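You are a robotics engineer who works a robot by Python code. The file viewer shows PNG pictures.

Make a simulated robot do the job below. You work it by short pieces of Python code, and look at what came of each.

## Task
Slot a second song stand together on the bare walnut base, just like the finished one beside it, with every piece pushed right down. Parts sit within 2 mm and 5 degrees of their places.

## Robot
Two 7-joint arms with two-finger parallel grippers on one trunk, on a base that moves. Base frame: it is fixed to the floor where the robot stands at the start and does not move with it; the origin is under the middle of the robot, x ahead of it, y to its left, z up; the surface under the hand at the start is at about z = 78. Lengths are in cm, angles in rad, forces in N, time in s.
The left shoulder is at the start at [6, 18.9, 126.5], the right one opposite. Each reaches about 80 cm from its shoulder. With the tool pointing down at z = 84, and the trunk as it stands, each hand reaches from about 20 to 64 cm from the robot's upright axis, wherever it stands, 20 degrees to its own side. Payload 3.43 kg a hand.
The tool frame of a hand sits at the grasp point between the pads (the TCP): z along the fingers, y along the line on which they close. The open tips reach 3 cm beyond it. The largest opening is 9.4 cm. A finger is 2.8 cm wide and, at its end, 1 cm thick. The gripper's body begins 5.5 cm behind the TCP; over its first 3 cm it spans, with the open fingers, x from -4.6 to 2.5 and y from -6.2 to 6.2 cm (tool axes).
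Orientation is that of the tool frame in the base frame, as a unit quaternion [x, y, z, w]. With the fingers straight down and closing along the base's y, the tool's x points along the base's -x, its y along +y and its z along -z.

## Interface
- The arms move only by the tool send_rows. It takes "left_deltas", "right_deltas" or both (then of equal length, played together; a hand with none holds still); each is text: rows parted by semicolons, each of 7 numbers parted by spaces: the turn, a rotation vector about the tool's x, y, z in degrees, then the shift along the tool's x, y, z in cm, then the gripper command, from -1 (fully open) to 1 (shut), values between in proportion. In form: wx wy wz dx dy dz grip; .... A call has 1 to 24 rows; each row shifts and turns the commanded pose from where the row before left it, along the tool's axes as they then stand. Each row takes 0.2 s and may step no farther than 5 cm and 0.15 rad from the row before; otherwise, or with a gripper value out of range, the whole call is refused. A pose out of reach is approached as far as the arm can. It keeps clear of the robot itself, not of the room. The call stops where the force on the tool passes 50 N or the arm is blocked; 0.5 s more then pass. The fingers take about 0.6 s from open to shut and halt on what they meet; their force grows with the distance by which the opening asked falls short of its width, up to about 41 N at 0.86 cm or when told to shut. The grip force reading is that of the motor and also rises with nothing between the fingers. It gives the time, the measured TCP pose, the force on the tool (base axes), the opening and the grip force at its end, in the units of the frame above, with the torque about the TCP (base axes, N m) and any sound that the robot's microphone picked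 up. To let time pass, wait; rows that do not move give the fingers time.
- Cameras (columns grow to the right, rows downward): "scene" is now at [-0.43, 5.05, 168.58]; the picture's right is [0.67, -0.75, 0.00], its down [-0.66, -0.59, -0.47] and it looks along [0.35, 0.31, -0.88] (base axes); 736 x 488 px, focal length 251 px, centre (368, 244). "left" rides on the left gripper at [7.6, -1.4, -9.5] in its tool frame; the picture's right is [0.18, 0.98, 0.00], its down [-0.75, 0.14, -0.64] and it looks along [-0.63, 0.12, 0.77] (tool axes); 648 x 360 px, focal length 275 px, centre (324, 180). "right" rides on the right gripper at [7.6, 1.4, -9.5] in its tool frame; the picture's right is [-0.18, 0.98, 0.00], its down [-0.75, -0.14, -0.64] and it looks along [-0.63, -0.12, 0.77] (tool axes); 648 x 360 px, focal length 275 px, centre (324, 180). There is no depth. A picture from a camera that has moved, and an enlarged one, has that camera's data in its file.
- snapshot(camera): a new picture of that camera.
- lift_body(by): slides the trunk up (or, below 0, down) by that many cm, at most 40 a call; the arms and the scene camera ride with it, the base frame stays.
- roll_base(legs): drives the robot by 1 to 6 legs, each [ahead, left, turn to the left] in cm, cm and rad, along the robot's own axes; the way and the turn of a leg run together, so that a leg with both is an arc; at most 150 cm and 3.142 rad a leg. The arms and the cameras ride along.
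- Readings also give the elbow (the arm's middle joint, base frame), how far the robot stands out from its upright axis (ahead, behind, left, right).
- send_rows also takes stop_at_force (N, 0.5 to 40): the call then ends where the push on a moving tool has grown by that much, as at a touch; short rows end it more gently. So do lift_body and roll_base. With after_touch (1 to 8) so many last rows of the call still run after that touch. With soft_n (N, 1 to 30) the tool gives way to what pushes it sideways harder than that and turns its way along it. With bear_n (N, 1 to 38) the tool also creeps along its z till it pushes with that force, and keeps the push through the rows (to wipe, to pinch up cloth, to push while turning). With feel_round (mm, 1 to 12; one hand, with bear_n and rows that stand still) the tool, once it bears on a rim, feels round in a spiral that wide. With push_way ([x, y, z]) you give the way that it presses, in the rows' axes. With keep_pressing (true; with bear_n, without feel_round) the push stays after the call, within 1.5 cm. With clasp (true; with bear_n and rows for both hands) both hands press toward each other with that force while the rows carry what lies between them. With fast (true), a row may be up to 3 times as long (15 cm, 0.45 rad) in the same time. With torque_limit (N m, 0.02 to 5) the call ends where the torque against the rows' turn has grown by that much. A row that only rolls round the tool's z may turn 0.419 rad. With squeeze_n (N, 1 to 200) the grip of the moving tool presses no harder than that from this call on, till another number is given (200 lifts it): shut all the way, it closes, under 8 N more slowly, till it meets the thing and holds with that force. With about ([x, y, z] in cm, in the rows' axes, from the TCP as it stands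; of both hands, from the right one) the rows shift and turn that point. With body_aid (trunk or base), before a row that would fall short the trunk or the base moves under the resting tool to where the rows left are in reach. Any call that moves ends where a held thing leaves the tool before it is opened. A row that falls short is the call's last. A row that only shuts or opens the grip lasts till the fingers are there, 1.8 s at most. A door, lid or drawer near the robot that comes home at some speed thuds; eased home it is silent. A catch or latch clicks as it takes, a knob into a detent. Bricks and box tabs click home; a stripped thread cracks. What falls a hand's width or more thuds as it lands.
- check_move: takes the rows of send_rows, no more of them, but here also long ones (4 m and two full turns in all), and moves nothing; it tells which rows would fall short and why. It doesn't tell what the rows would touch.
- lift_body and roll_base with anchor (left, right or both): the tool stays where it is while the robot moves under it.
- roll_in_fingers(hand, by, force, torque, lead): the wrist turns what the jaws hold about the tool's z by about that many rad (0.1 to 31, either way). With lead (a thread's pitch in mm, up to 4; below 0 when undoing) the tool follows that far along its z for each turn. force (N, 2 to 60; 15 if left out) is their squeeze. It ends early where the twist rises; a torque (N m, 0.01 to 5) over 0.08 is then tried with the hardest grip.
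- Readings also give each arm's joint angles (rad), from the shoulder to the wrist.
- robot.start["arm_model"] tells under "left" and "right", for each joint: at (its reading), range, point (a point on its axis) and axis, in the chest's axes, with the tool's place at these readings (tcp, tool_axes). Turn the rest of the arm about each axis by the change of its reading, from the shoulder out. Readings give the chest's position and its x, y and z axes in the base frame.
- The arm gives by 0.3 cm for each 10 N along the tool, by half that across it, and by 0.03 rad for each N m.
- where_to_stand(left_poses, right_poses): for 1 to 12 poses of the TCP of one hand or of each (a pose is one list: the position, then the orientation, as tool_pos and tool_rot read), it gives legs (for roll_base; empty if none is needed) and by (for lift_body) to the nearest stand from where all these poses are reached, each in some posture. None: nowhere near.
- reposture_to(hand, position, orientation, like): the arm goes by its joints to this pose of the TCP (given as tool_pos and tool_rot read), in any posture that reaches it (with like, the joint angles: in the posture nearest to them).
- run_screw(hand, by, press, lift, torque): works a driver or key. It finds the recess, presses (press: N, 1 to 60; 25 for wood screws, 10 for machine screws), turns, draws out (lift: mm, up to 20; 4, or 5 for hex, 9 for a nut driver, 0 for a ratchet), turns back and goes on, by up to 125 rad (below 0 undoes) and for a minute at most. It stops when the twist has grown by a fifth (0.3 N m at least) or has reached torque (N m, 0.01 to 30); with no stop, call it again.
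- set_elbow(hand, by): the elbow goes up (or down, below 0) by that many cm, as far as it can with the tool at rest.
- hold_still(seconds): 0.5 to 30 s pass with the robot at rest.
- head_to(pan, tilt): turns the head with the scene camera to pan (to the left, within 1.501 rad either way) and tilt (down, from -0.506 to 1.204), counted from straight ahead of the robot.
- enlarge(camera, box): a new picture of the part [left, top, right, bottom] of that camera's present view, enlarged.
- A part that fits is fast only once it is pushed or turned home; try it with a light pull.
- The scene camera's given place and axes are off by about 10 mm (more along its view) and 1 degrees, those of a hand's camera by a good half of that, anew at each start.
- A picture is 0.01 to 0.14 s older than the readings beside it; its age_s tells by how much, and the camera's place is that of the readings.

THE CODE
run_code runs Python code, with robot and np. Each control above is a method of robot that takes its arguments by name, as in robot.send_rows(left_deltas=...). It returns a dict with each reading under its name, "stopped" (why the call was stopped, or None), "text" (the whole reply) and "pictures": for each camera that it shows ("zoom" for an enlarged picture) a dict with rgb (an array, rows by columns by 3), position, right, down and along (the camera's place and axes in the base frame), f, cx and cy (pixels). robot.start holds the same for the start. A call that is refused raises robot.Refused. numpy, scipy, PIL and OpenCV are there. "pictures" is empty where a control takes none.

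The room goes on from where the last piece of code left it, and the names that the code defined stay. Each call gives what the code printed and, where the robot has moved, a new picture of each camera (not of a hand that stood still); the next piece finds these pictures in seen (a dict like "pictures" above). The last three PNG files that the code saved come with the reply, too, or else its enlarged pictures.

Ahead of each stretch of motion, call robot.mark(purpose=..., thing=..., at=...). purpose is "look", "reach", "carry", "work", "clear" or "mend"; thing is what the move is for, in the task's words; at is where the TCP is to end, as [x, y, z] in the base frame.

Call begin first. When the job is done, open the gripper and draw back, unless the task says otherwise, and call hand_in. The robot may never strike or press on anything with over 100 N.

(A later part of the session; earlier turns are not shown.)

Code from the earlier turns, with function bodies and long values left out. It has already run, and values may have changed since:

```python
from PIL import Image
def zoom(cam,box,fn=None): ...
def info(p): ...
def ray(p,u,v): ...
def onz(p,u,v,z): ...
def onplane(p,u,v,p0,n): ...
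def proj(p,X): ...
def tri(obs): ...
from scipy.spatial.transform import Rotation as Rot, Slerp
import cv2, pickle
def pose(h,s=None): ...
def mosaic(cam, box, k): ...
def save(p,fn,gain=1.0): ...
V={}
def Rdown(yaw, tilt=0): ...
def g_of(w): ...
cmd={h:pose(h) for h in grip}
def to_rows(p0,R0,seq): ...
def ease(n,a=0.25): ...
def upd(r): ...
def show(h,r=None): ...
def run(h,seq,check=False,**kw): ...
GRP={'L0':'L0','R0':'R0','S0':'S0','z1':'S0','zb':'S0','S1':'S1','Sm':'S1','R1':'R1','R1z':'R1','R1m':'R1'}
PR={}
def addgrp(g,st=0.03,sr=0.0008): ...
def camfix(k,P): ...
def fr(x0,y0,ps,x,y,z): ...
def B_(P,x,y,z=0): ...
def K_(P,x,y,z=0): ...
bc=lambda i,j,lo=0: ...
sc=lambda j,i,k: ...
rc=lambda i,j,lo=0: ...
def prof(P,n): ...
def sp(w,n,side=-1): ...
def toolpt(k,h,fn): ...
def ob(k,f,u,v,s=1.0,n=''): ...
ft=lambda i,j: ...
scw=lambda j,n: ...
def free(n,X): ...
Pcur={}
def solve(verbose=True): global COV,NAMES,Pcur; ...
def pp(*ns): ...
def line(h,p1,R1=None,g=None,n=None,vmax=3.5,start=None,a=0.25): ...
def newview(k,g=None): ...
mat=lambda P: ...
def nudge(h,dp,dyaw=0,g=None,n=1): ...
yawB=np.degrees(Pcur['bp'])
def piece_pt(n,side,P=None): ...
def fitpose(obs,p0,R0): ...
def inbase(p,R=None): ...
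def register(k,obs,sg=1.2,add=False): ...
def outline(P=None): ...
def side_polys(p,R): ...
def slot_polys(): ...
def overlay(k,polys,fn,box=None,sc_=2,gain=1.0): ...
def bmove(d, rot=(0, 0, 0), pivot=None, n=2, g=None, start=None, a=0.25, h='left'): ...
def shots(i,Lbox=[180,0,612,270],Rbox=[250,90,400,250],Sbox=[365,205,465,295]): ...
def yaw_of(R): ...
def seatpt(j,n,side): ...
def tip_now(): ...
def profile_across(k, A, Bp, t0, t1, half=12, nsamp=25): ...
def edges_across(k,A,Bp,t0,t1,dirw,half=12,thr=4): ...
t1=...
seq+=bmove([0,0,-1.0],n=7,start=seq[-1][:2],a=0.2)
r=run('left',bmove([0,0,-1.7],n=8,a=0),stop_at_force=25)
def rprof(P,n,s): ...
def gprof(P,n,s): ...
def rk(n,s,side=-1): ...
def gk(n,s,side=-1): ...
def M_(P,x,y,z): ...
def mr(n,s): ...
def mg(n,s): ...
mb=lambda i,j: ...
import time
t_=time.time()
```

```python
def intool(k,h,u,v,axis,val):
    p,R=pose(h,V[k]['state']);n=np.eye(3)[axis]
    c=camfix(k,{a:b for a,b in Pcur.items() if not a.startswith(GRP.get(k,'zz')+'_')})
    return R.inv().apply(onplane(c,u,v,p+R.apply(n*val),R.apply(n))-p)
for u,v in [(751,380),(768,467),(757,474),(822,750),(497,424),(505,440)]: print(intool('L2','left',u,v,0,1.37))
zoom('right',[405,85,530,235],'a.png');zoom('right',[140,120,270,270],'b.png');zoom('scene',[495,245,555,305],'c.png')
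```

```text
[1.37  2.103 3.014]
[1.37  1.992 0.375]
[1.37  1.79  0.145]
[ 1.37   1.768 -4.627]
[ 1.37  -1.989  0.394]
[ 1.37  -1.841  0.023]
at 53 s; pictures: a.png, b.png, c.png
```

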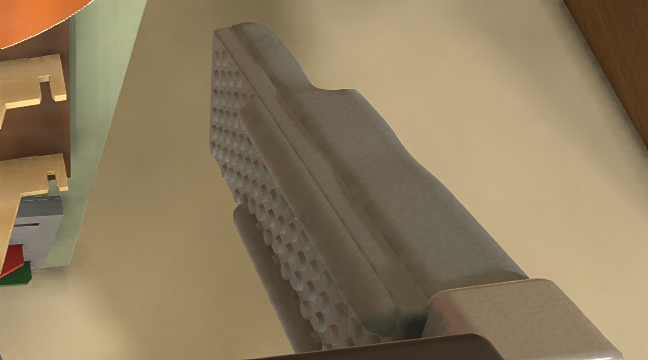

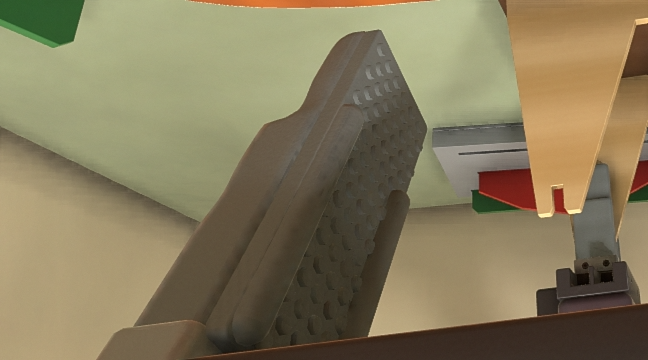

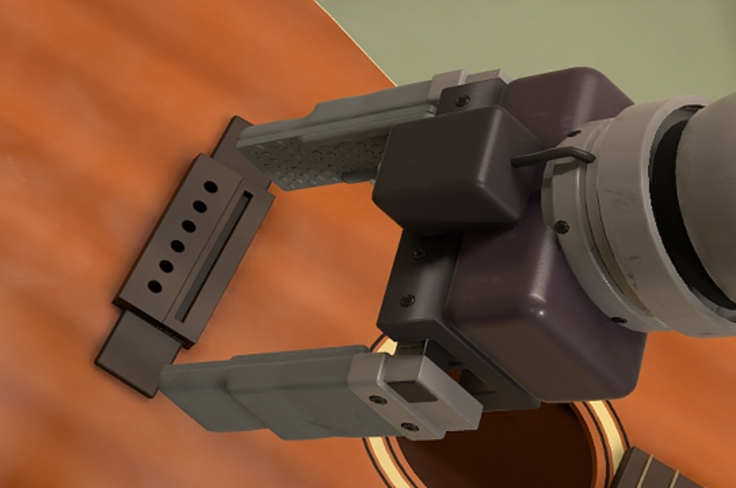

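```python
def curve(pts,rad=3.0):
    pts=[np.array(p,float) for p in pts];out=[pts[0]]
    for a,b,c in zip(pts,pts[1:],pts[2:]):
        r1=min(rad,0.5*np.linalg.norm(b-a));r2=min(rad,0.5*np.linalg.norm(c-b))
        s=b+(a-b)/np.linalg.norm(a-b)*r1;e=b+(c-b)/np.linalg.norm(c-b)*r2
        out+=[(1-t)**2*s+2*t*(1-t)*b+t*t*e for t in np.linspace(0,1,15)]
    out=np.array(out+[pts[-1]]);L=np.r_[0,np.cumsum(np.linalg.norm(np.diff(out,axis=0),axis=1))]
    return (lambda s:np.array([np.interp(s*L[-1],L,out[:,i]) for i in range(3)])),L[-1]
def sstep(s,a,b):
    t=np.clip((s-a)/(b-a),0,1);return t*t*(3-2*t)
gg=K_(Pcur,Pcur['gx'],Pcur['gy'],Pcur['gh']+0.7);print(gg,cmd['left'][0])
p,R=cmd['left'];pu=p+[0,0,0.55]
seqA=line('left',pu,n=2)+[(pu,R,g_of(3.2))]
f,L=curve([pu,[pu[0],pu[1],101.5],[gg[0],gg[1],97],gg+[0,0,3.5]],2.5);print(L)
y0=yaw_of(R)
seqB=[(f(s),Rdown(y0+(-0.2-y0)*sstep(s,0.25,0.75)),g_of(3.2)) for s in ease(21,0.25)]
c=run('left',seqA+seqB[:-1]+[(gg,Rdown(-0.2),g_of(3.2))],check=True);print(c['text'])
if c['text']=='every row is in reach':
    robot.mark(purpose='clear',thing='second wooden side piece',at=pu.round(1).tolist())
    r=run('left',seqA)
    robot.mark(purpose='reach',thing='green rail',at=gg.round(1).tolist())
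    r=run('left',seqB);print(cmd['left'][0])
    shots(16,Lbox=[0,0,432,270],Rbox=[230,90,400,255],Sbox=[335,175,465,295])
```

```text
[46.542 53.006 83.74 ] [44.75  28.426 90.49 ]
43.37091043591584
every row is in reach
left t 55.1 pos [44.64 28.53 90.8 ] ypr [9.642 0.095 0.238] F [-0.9, -0.1, 0.4] T [-0.02, -0.02, 0.01] w 3.17 gf 0.1 stop None
left t 60.4 pos [46.42 52.94 87.16] ypr [ 0.343 -0.345  0.343] F [0.5, 0.5, 0.4] T [0.01, 0.02, 0.01] w 3.17 gf 0.2 stop None
[46.542 53.006 87.24 ]
at 60 s; pictures: scene, left, a.png, b.png, c.png
```

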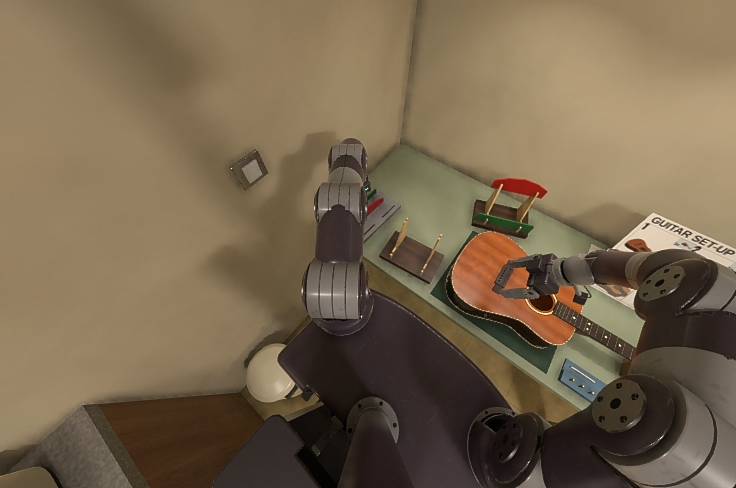

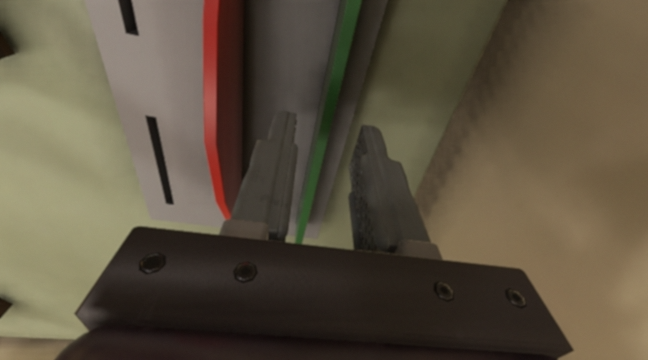

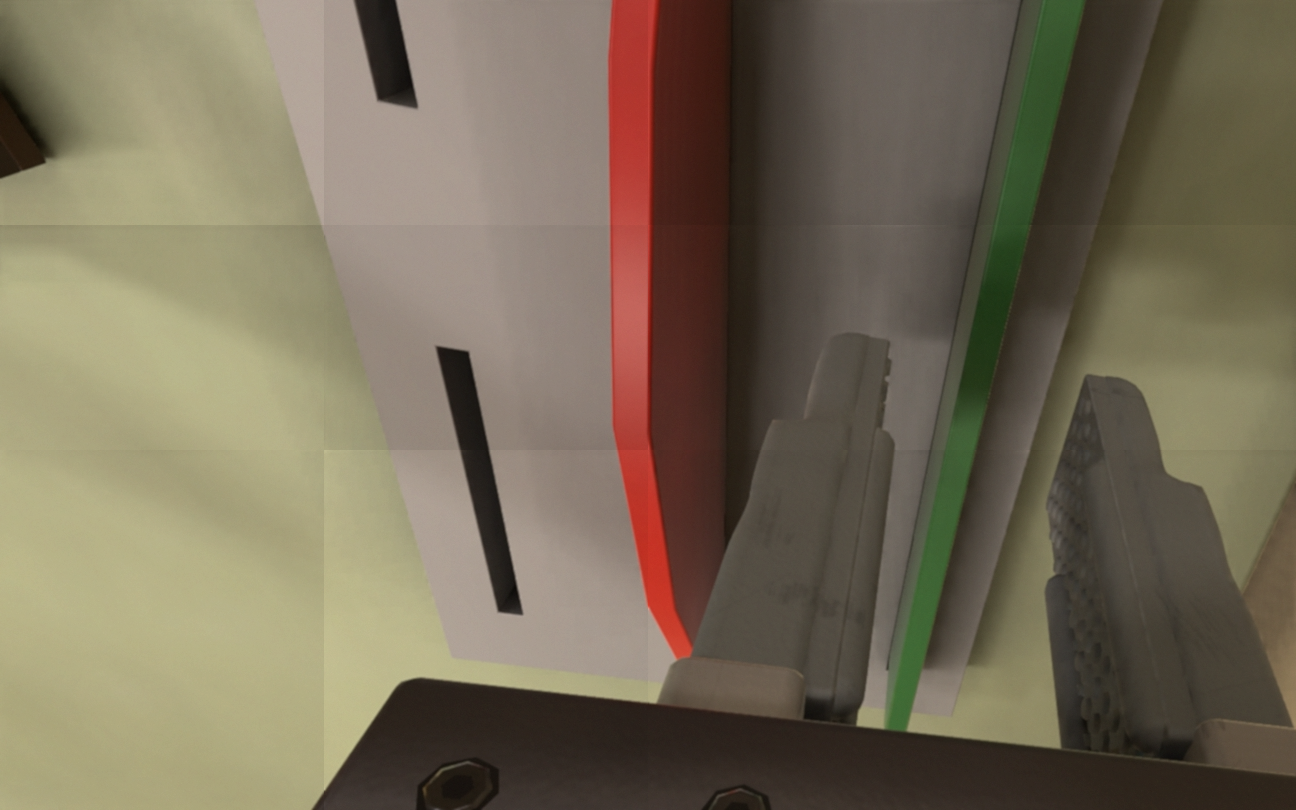

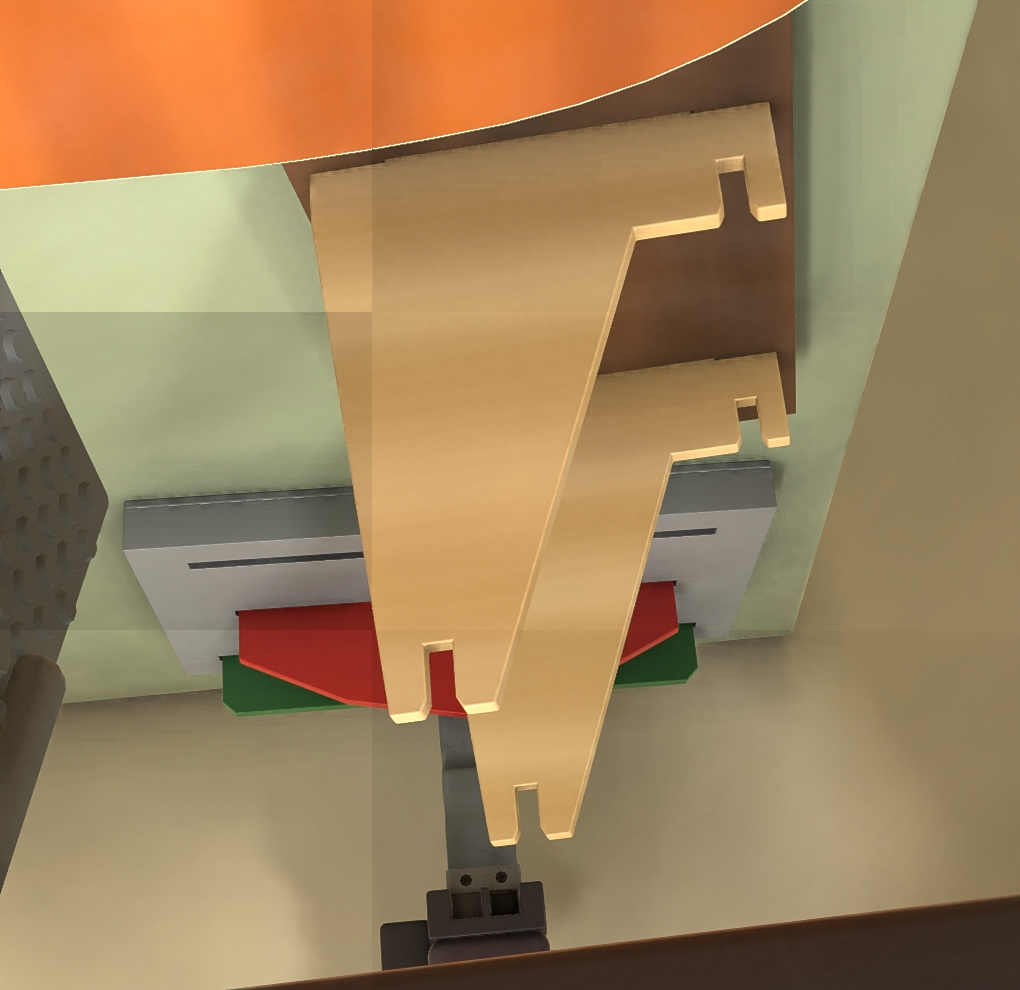

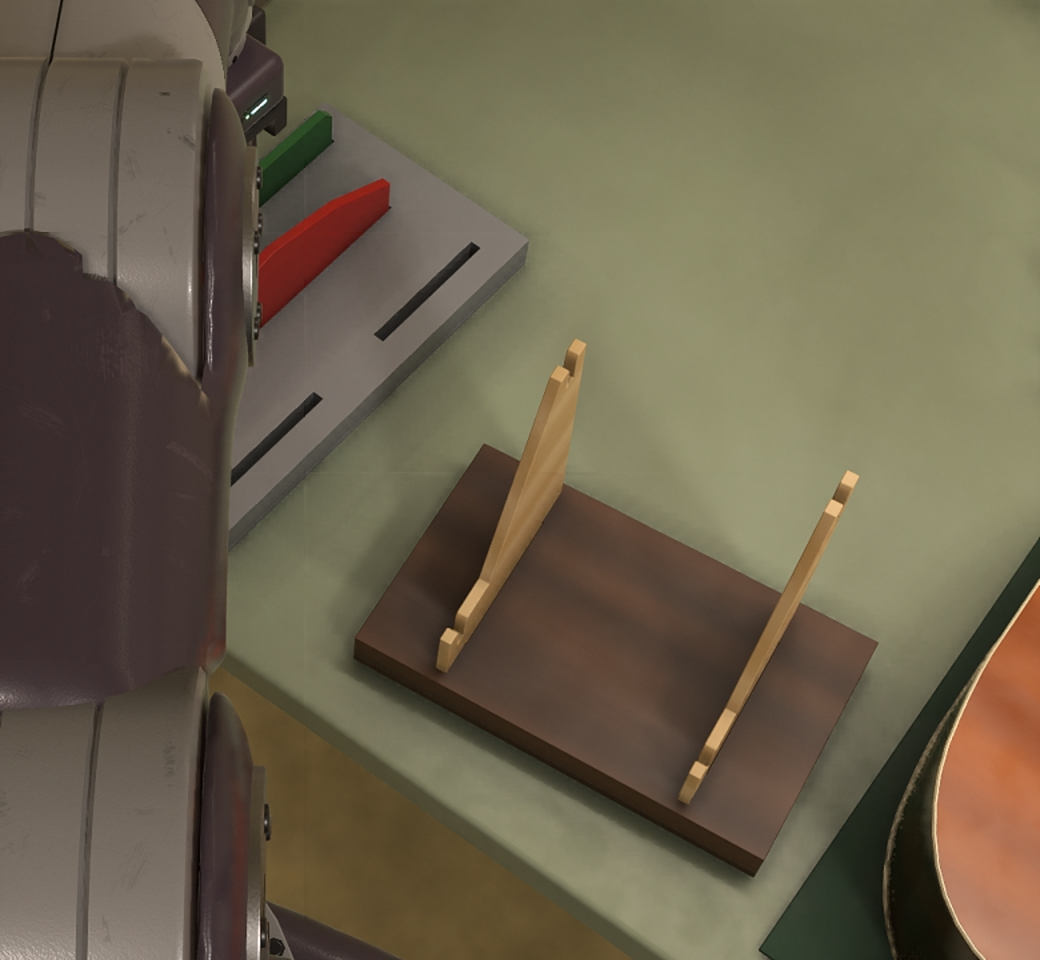

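```python
p,R=pose('left');zt=p[2]-Pcur['rz']-Pcur['gh'];print(zt)
A,Bp=p+R.apply([6,0,zt]),p+R.apply([-6,0,zt])
for a_,b_ in [(0.02,0.15),(0.4,0.6),(0.85,1.0)]: print(a_,[(float(x),y) for x,y in edges_across('L16',A,Bp,a_,b_,R.apply([0,1,0]),half=45,thr=2)])
register('L16',[(rc(1,-1),451,657),(rc(1,1),953,716),(rk('c',0,-1),613,426),(rk('c',0,1),651,431),(rk('q',1,-1),649,608),(rk('q',1,1),676,611)])
register('R16',[(bc(-1,1),796,413),(rc(1,-1),123,549.5),(rc(1,-1,1),124,501),(rc(-1,-1),776,507),(sc(-1,1,-1),384,160.5),(sc(-1,-1,-1),693.5,111.5)])
register('S16',[(bc(1,-1),878,643),(bc(-1,-1),763,860),(bc(1,1),484,443.5),(bc(-1,1),354,640),(rc(1,-1),528,239)])
Rb=Rot.from_euler('z',Pcur['bp'])
pl=side_polys(B_(Pcur,0,-Pcur['s']),Rb)+side_polys(B_(Pcur,0,Pcur['s']),Rb)
overlay('R16',pl,'a.png',(290,90,820,860),2);overlay('S16',pl,'b.png',(420,320,880,820),3)
```

```text
4.119928833473401
0.02 [(-0.476, -15), (-0.437, 9), (-0.176, -6), (-0.146, 4), (-0.115, -5), (0.437, -7)]
0.4 [(-0.517, -14), (-0.469, 8), (-0.206, -13), (0.34, -3), (0.373, 3), (0.416, -3), (0.603, 2), (0.651, 2)]
0.85 [(-0.564, -13), (-0.507, 8), (-0.438, 2), (-0.242, -8), (0.351, -11), (0.564, 2), (0.622, 2), (0.691, 2)]
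L16 shift [-0.003 -0.056  0.045  0.    -0.002  0.001] rms 2.040271728024281
R16 shift [ 0.008 -0.019 -0.006 -0.     0.001 -0.   ] rms 0.5136985565568564
S16 shift [ 0.006 -0.007  0.015  0.     0.     0.001] rms 0.8775653378497651
at 60 s; pictures: a.png, b.png
```

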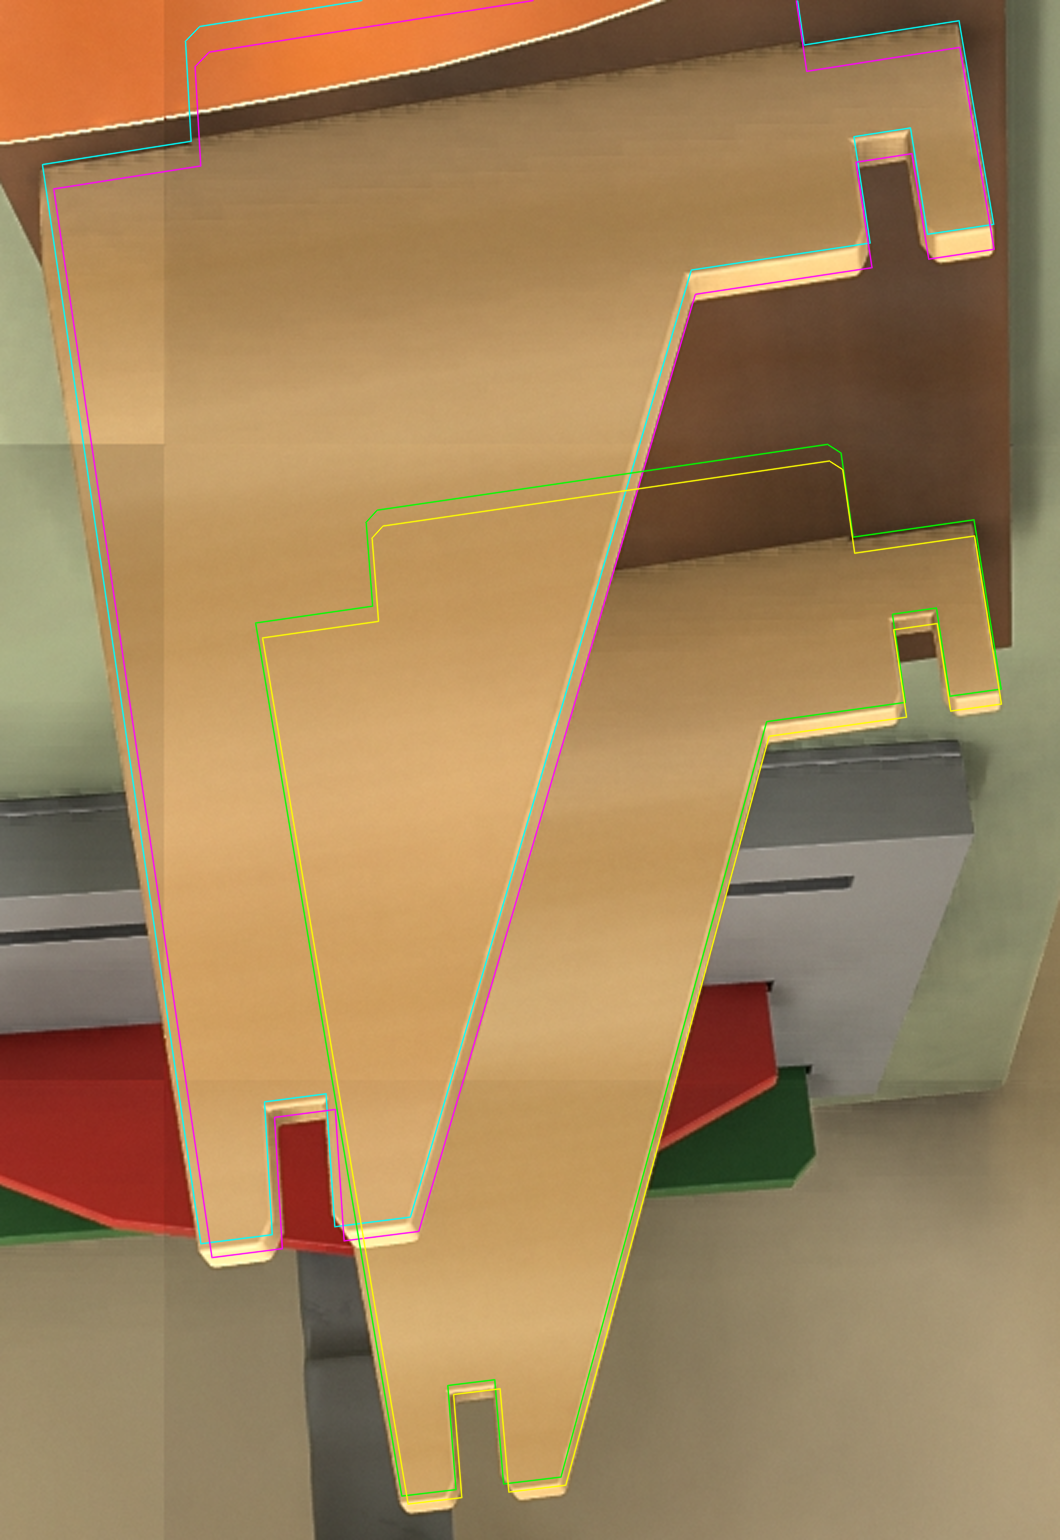

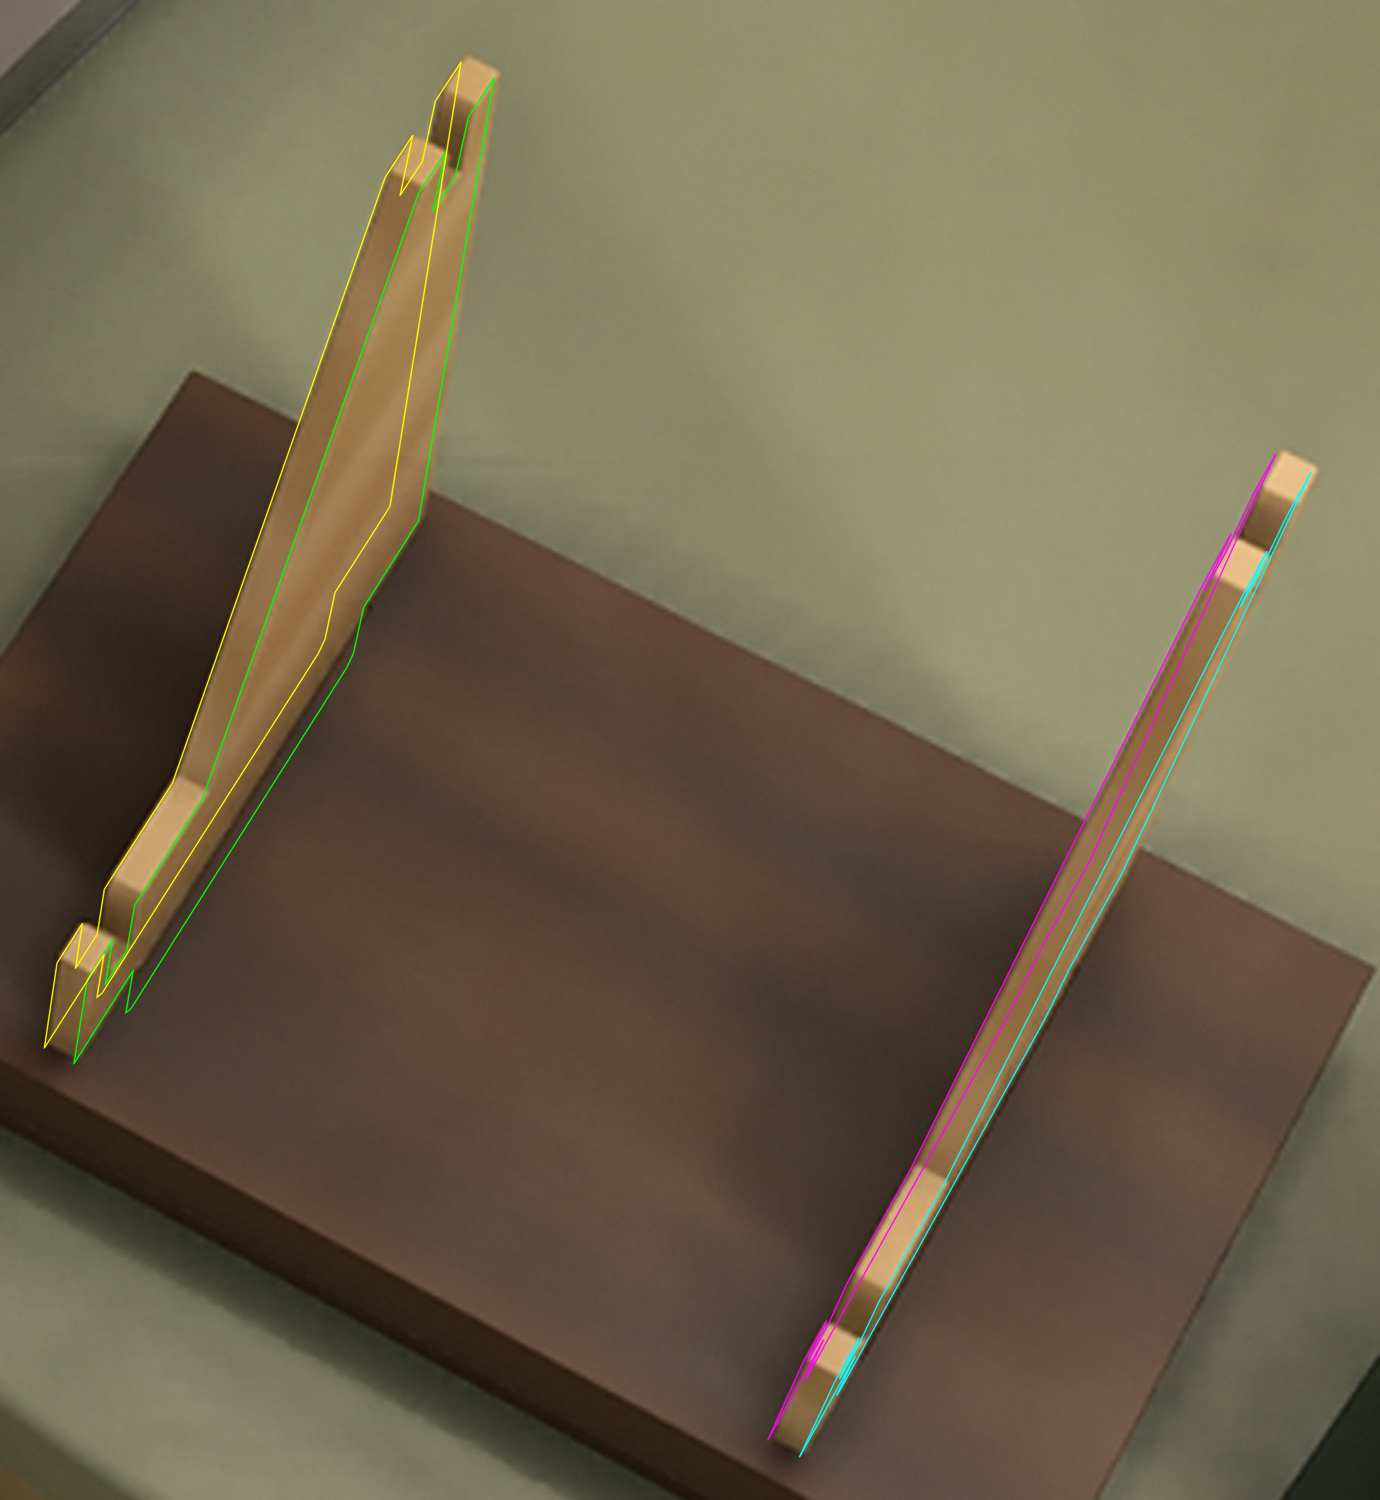

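```python
seq=nudge('left',[0.08,0.09,-3.42],dyaw=-0.3,n=4)
r=run('left',seq+[(seq[-1][0],seq[-1][1],g_of(1.5))]+[(seq[-1][0],seq[-1][1],1.0)]*2)
pg,Rg=pose('left');heldG=Rg.inv().apply(K_(Pcur,Pcur['gx'],Pcur['gy'],Pcur['gh'])-pg);print('top middle in tool',heldG)
V['L17']=mosaic('left',[216,0,432,270],3)
RG=Rdown(yawB-90)
tg=B_(Pcur,Pcur['ul']+0.02,0,4.9)-RG.apply(heldG*[1,0,1]);print(tg)
if 0.3<r['left_grip_width']<1.0 and np.linalg.norm(r['left_ft_force'])<8:
    robot.mark(purpose='carry',thing='green rail',at=tg.round(1).tolist())
    r=run('left',nudge('left',[0,0,9.3],n=9))
V['L18']=mosaic('left',[216,0,432,270],3)
Image.fromarray(np.hstack([V['L17']['rgb'],V['L18']['rgb']])).save('a.png')
V['R18']=mosaic('right',[230,150,400,255],6);save(V['R18'],'b.png')
```

```text
left t 62.7 pos [46.49 53.15 83.62] ypr [-0.115 -0.114  0.229] F [-0.5, 0.0, 1.3] T [-0.06, 0.09, -0.04] w 0.48 gf 41.3 stop None
top middle in tool [-0.051 -0.147  0.579]
[37.967 20.696 86.112]
left t 64.7 pos [46.39 53.1  92.96] ypr [-0.    -0.229  0.229] F [0.1, 0.5, -0.2] T [0.03, 0.01, -0.02] w 0.48 gf 40.0 stop None
at 65 s; pictures: scene, left, a.png, b.png
```

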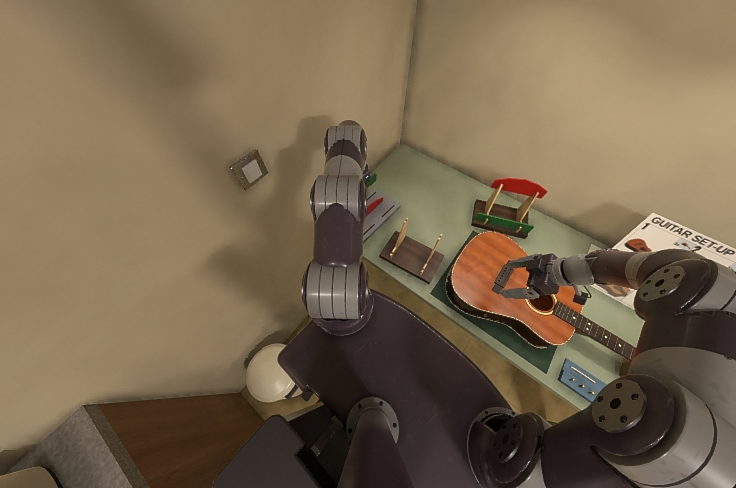

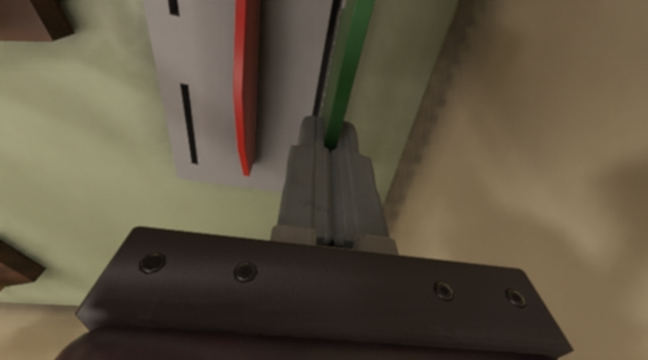

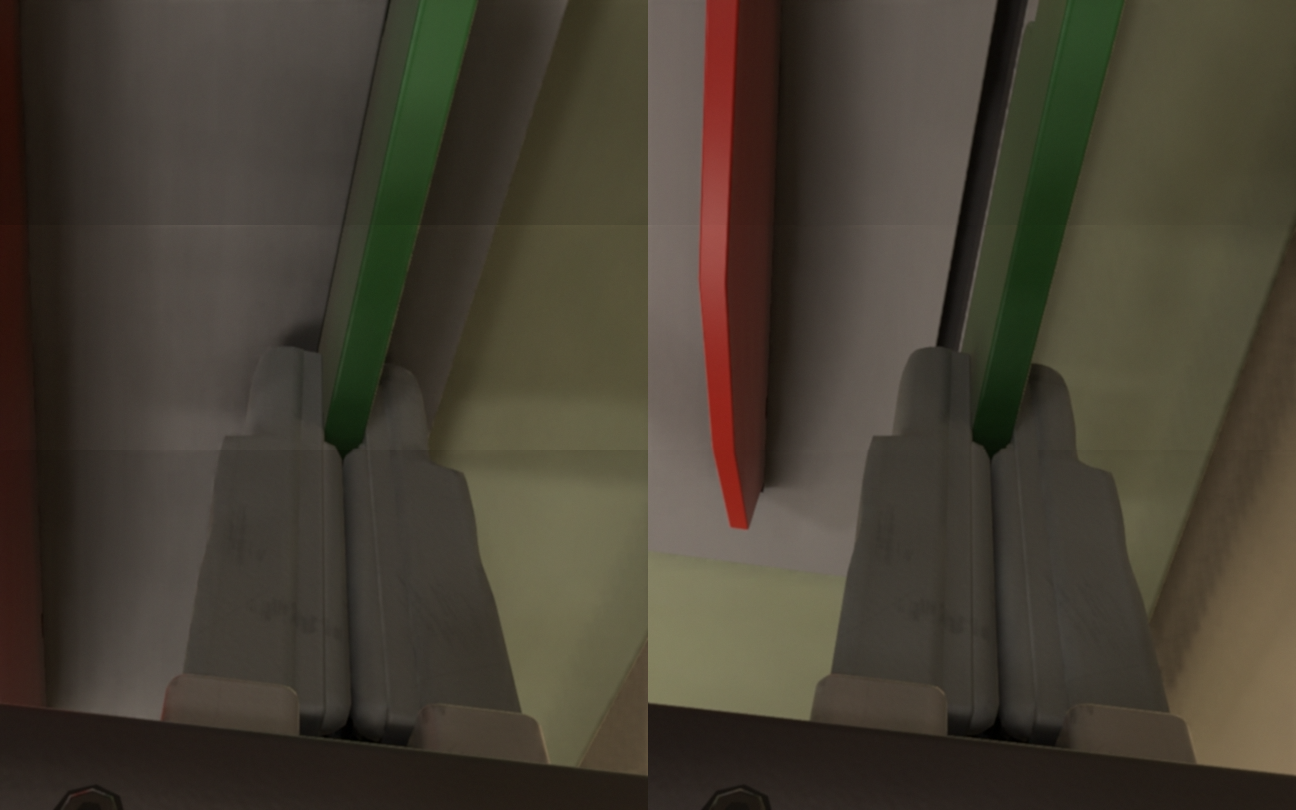

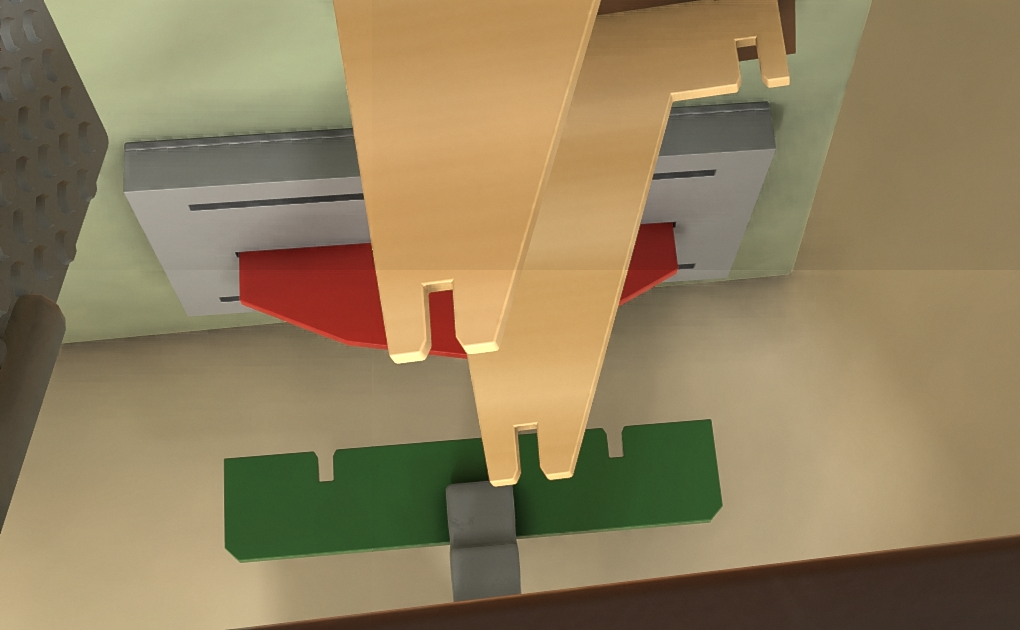

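```python
register('R18',[(bc(-1,1),796,53.5),(rc(1,-1),124,192),(rc(1,-1,1),125,143),(rc(-1,-1),776,149),(rc(-1,-1,1),769,102),(rk('end',1),240,302)])
c=camfix('R18',Pcur);p,R=pose('left')
for n,(u,v) in dict(bl=(224,459),br=(711,419),n1a=(319,481.5),n1b=(334,480.5),n2a=(608.5,457.5),n2b=(623.5,456.5),m1a=(313,452),m1b=(337,449.5),csl=(225,548),csr=(722,506),ctl=(240,559)).items():
    print(n,R.inv().apply(onplane(c,u,v,p+R.apply([0,-0.3,0]),R.apply([0,1,0]))-p))
from scipy.spatial import cKDTree
def fill(poly,step=0.3):
    from matplotlib.path import Path
def dense(poly2,step=0.25):
    poly2=np.array(poly2,np.float32);lo,hi=poly2.min(0),poly2.max(0)
    return np.array([(x,z) for x in np.arange(lo[0],hi[0]+step,step) for z in np.arange(lo[1],hi[1]+step,step) if cv2.pointPolygonTest(poly2,(float(x),float(z)),True)>-0.12])
sd=dense(outline());obst=[B_(Pcur,x,j*6.5,z) for j in(-1,1) for x,z in sd]
redrack=[K_(Pcur,x,0.04,z) for x,z in dense([(-9.5,0),(9.5,0),(9.5,2.1),(5,4.3),(0,5.35),(-5,4.3),(-9.5,2.1)])]
def boxpts(x,y,z,n=7): return np.array([[a,b,c] for a in np.linspace(*x,n) for b in np.linspace(*y,n) for c in np.linspace(*z,n)])
hand=np.vstack([boxpts((-1.4,1.4),(-2.6,2.6),(-5.5,3)),boxpts((-4.6,2.5),(-6.2,6.2),(-14,-5.5),12),boxpts((5.3,10.3),(-4,1.2),(-13,-7.5))])
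green=np.array([[x,0,z] for x in np.linspace(-11,11,60) for z in np.linspace(0.6,5.2,8)])
def clearance(seq,pts,ob_):
    T=cKDTree(ob_);out=[]
    for q,Q,g in seq:
        X=q+Q.apply(pts);out.append((round(T.query(X)[0].min(),1),round(X[:,1].max(),1)))
    return np.array(out).T
p0,R0=cmd['left'];y0=yaw_of(R0)
off=np.array([0.13,0.03,0.03])
w1=B_(Pcur,-5.2,21,0);w1[2]=p0[2]+0.3;w2=tg+off;w2[2]=p0[2]-0.3
f,L=curve([p0,w1,w2,tg+off+[0,0,3.7]],6);print(L)
seqG=[(f(s),Rdown(y0+(yawB-90-y0)*w),1.0) for s,w in zip(ease(24,0.3),np.r_[0,ease(13,0.2),np.ones(10)])]
print(clearance(seqG,np.vstack([hand,green]),np.array(obst+redrack)));print(run('left',seqG,check=True)['text'])
```

```text
R18 shift [ 0.012 -0.009  0.013  0.001  0.001  0.001] rms 0.8356911802711647
bl [-11.135  -0.3     5.156]
br [10.792 -0.3    5.165]
n1a [-6.978 -0.3    3.787]
n1b [-6.316 -0.3    3.776]
n2a [ 5.953 -0.3    3.785]
n2b [ 6.631 -0.3    3.774]
m1a [-7.198 -0.3    5.144]
m1b [-6.13  -0.3    5.168]
csl [-11.136  -0.3     1.199]
csr [10.766 -0.3    1.175]
ctl [-10.496  -0.3     0.667]
39.33830068430807
[[ 5.4  5.2  5.   3.8  2.7  2.5  3.3  4.3  5.7  5.1  2.8  2.8  3.9  3.8
   3.2  2.2  2.1  2.3  3.3  3.1  2.3  1.5  1.   0.8]
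 [59.2 58.9 58.5 57.9 57.  55.7 54.7 54.1 53.2 52.  50.5 48.6 46.5 44.2
  41.9 39.7 37.4 35.3 33.6 32.2 31.6 31.6 31.6 31.6]]
every row is in reach
at 65 s; pictures: scene
```

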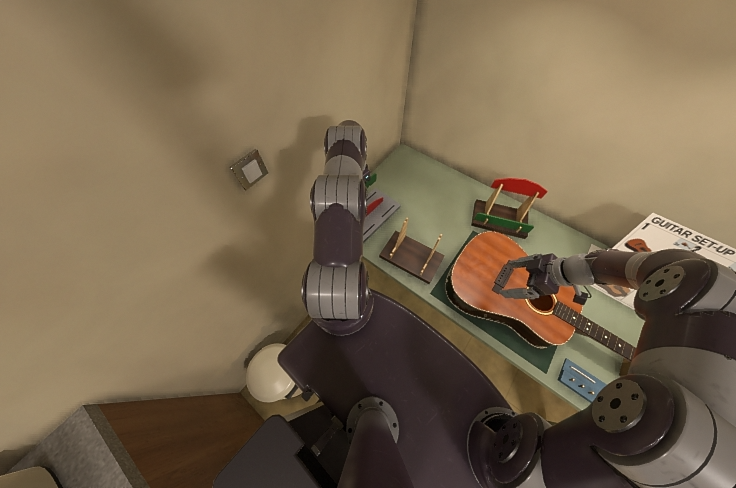

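```python
r=run('left',seqG);print(cmd['left'][0])
shots(19,Lbox=[108,0,540,270],Rbox=[270,90,420,255],Sbox=[365,205,465,295])
```

```text
left t 70.3 pos [38.21 20.62 89.58] ypr [-79.611  -0.103   0.235] F [-0.1, 0.0, -0.5] T [0.0, -0.01, -0.01] w 0.48 gf 41.3 stop None
[38.097 20.726 89.842]
at 70 s; pictures: scene, left, a.png, b.png, c.png
```

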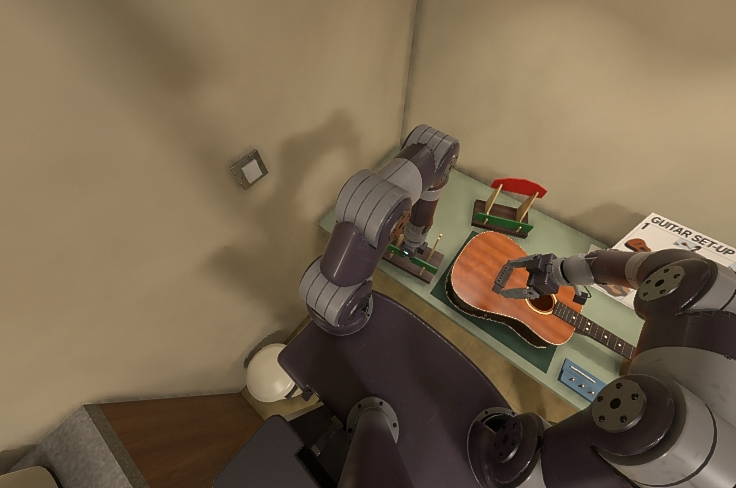

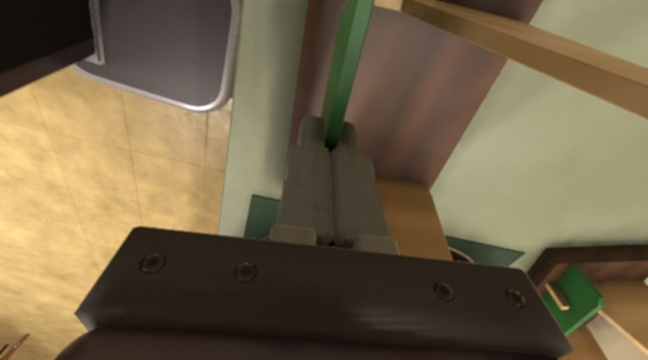

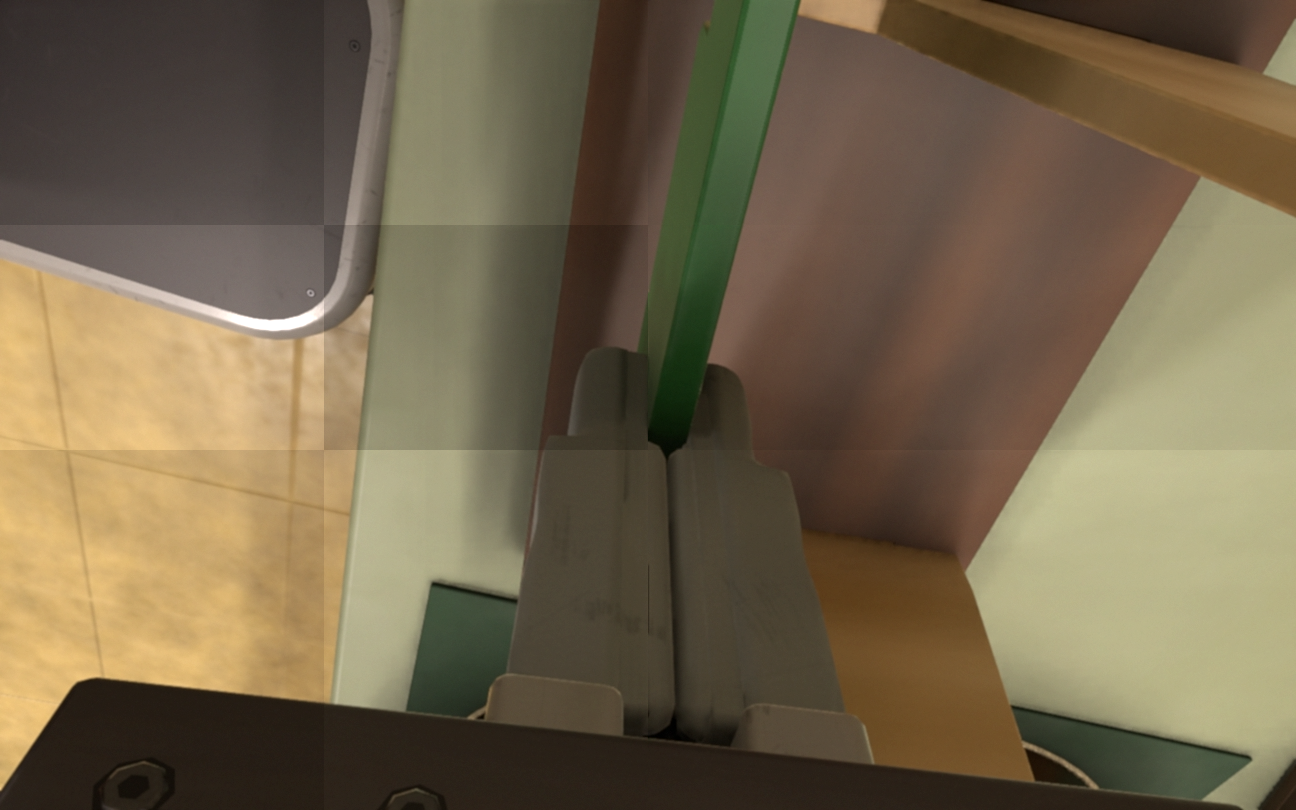

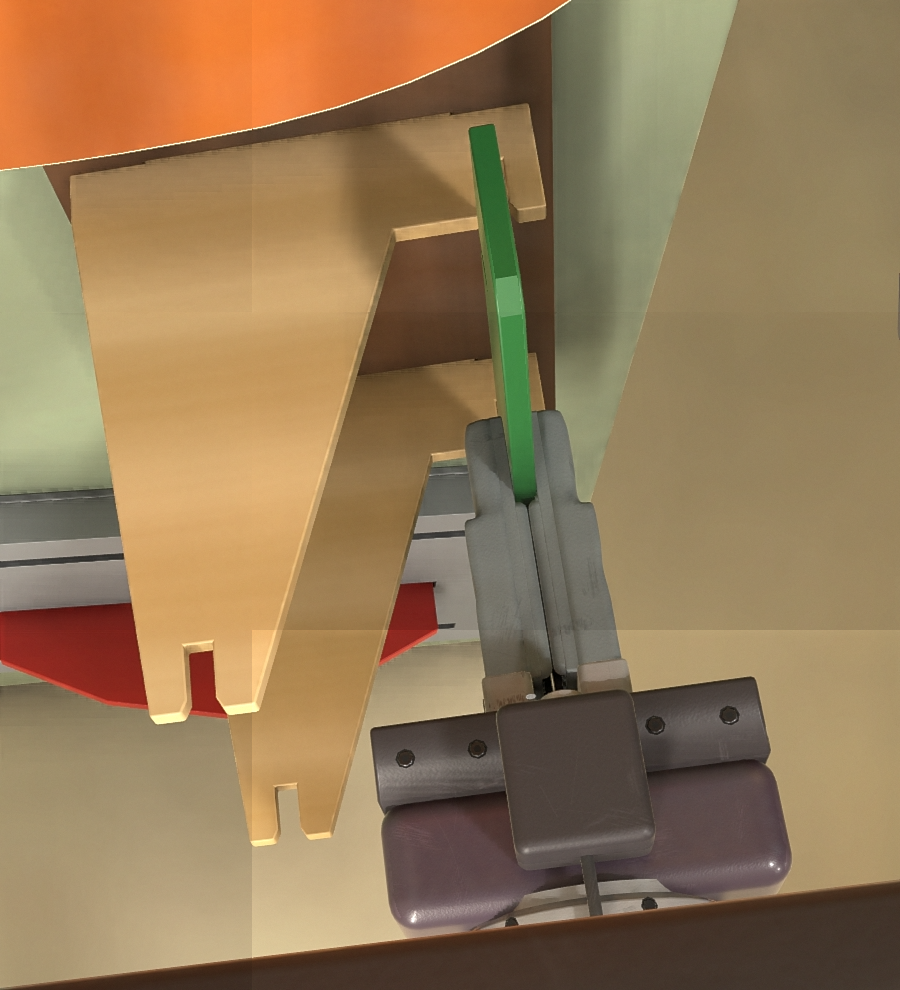

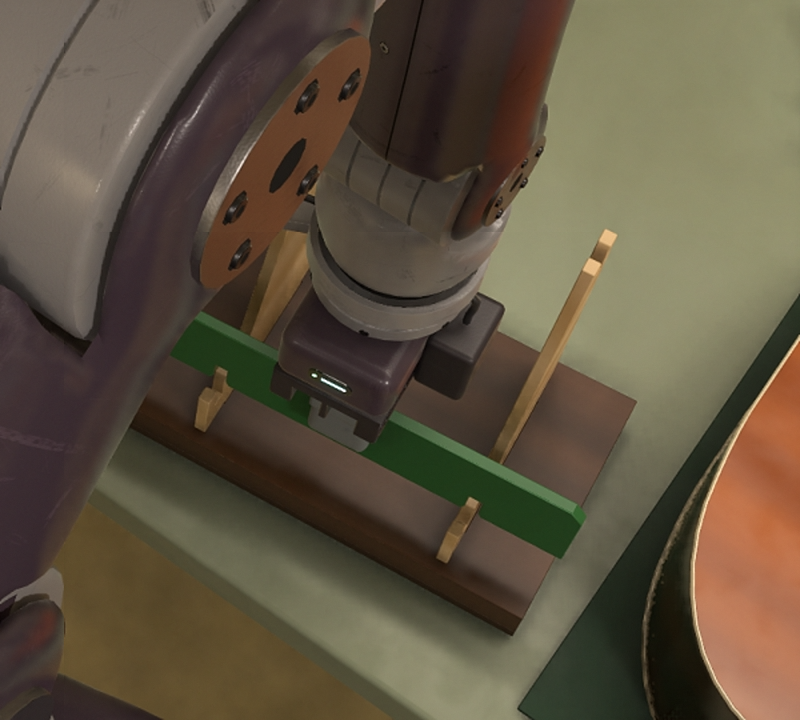

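```python
Pcur['th']=0.58
register('R19',[(seatpt(-1,'P1',-1),70,176),(seatpt(-1,'P0',-1),529,103),(seatpt(-1,'P6',-1),393,229),(seatpt(1,'P0',-1),536.5,353),(seatpt(1,'P6',-1),431,454),(seatpt(-1,'Nb',-1),182,644),(seatpt(-1,'Nf',-1),213,640),(seatpt(1,'Nb',-1),274,785),(seatpt(1,'Nf',-1),298,783)])
register('S19',[(bc(1,-1),637,402.5),(bc(-1,-1),521.5,620),(seatpt(-1,'P0',1),437,558),(seatpt(-1,'P0',-1),447.5,563),(seatpt(1,'P0',1),195,427),(seatpt(1,'P0',-1),205,432)])
register('L19',[(seatpt(1,'P6',-1),877,34),(seatpt(-1,'P1',1),957,553)])
o=[('R19',np.array(X),u,v) for X,u,v in [((0.29,-11,0),469,128),((-0.29,-11,0),495,124),((0.29,-11,4),495,279),((-0.29,-11,4),520,276),((0.29,-10.4,4.6),499,318),((-0.29,-10.4,4.6),524,315)]]
o+=[('S19',np.array(X),u,v) for X,u,v in [((-0.29,-11,0),562,559),((-0.29,-6.16,1.4),469,497),((-0.29,-6.84,1.4),481,503),((-0.29,6.84,1.4),217,367),((-0.29,6.16,1.4),228,372)]]
pG,RGf=fitpose(o,B_(Pcur,-4.8,0,4),Rb);print(inbase(pG,RGf))
p,R=pose('left');print('kin',inbase(p+R.apply([-0.1,0,5.18]),R*Rdown(-90).inv()))
gout=[(-11,0),(-7.04,0),(-6.84,0.2),(-6.84,1.4),(-6.16,1.4),(-6.16,.2),(-5.96,0),(5.96,0),(6.16,.2),(6.16,1.4),(6.84,1.4),(6.84,.2),(7.04,0),(11,0),(11,4),(10.4,4.6),(-10.4,4.6),(-11,4)]
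def cross_polys(out,p,R): return [np.array([p+R.apply([s*0.29,y,z]) for y,z in out]) for s in(-1,1)]
sides=side_polys(B_(Pcur,0.015,-Pcur['s']),Rb)+side_polys(B_(Pcur,0.015,Pcur['s']),Rb)
pl=cross_polys(gout,pG,RGf)+sides
overlay('L19',pl,'a.png',(600,0,960,460),2,1.3);overlay('R19',pl,'b.png',(400,90,600,520),3);overlay('S19',pl,'c.png',(160,290,600,580),3)
```

```text
R19 shift [ 0.07  -0.008  0.045  0.001  0.001  0.   ] rms 0.798169394410324
S19 shift [-0.007  0.004  0.    -0.    -0.    -0.001] rms 0.8447413120731394
L19 shift [-0.136  0.053  0.01  -0.001 -0.    -0.001] rms 1.5857056751080034
rms 1.0975176560351831 max 1.899096752197579
(array([-4.593, -0.196,  3.667]), array([-0.117, -0.436,  0.446]))
kin (array([-4.537, -0.175,  3.767]), array([-0.102, -0.235,  0.481]))
at 70 s; pictures: a.png, b.png, c.png
```

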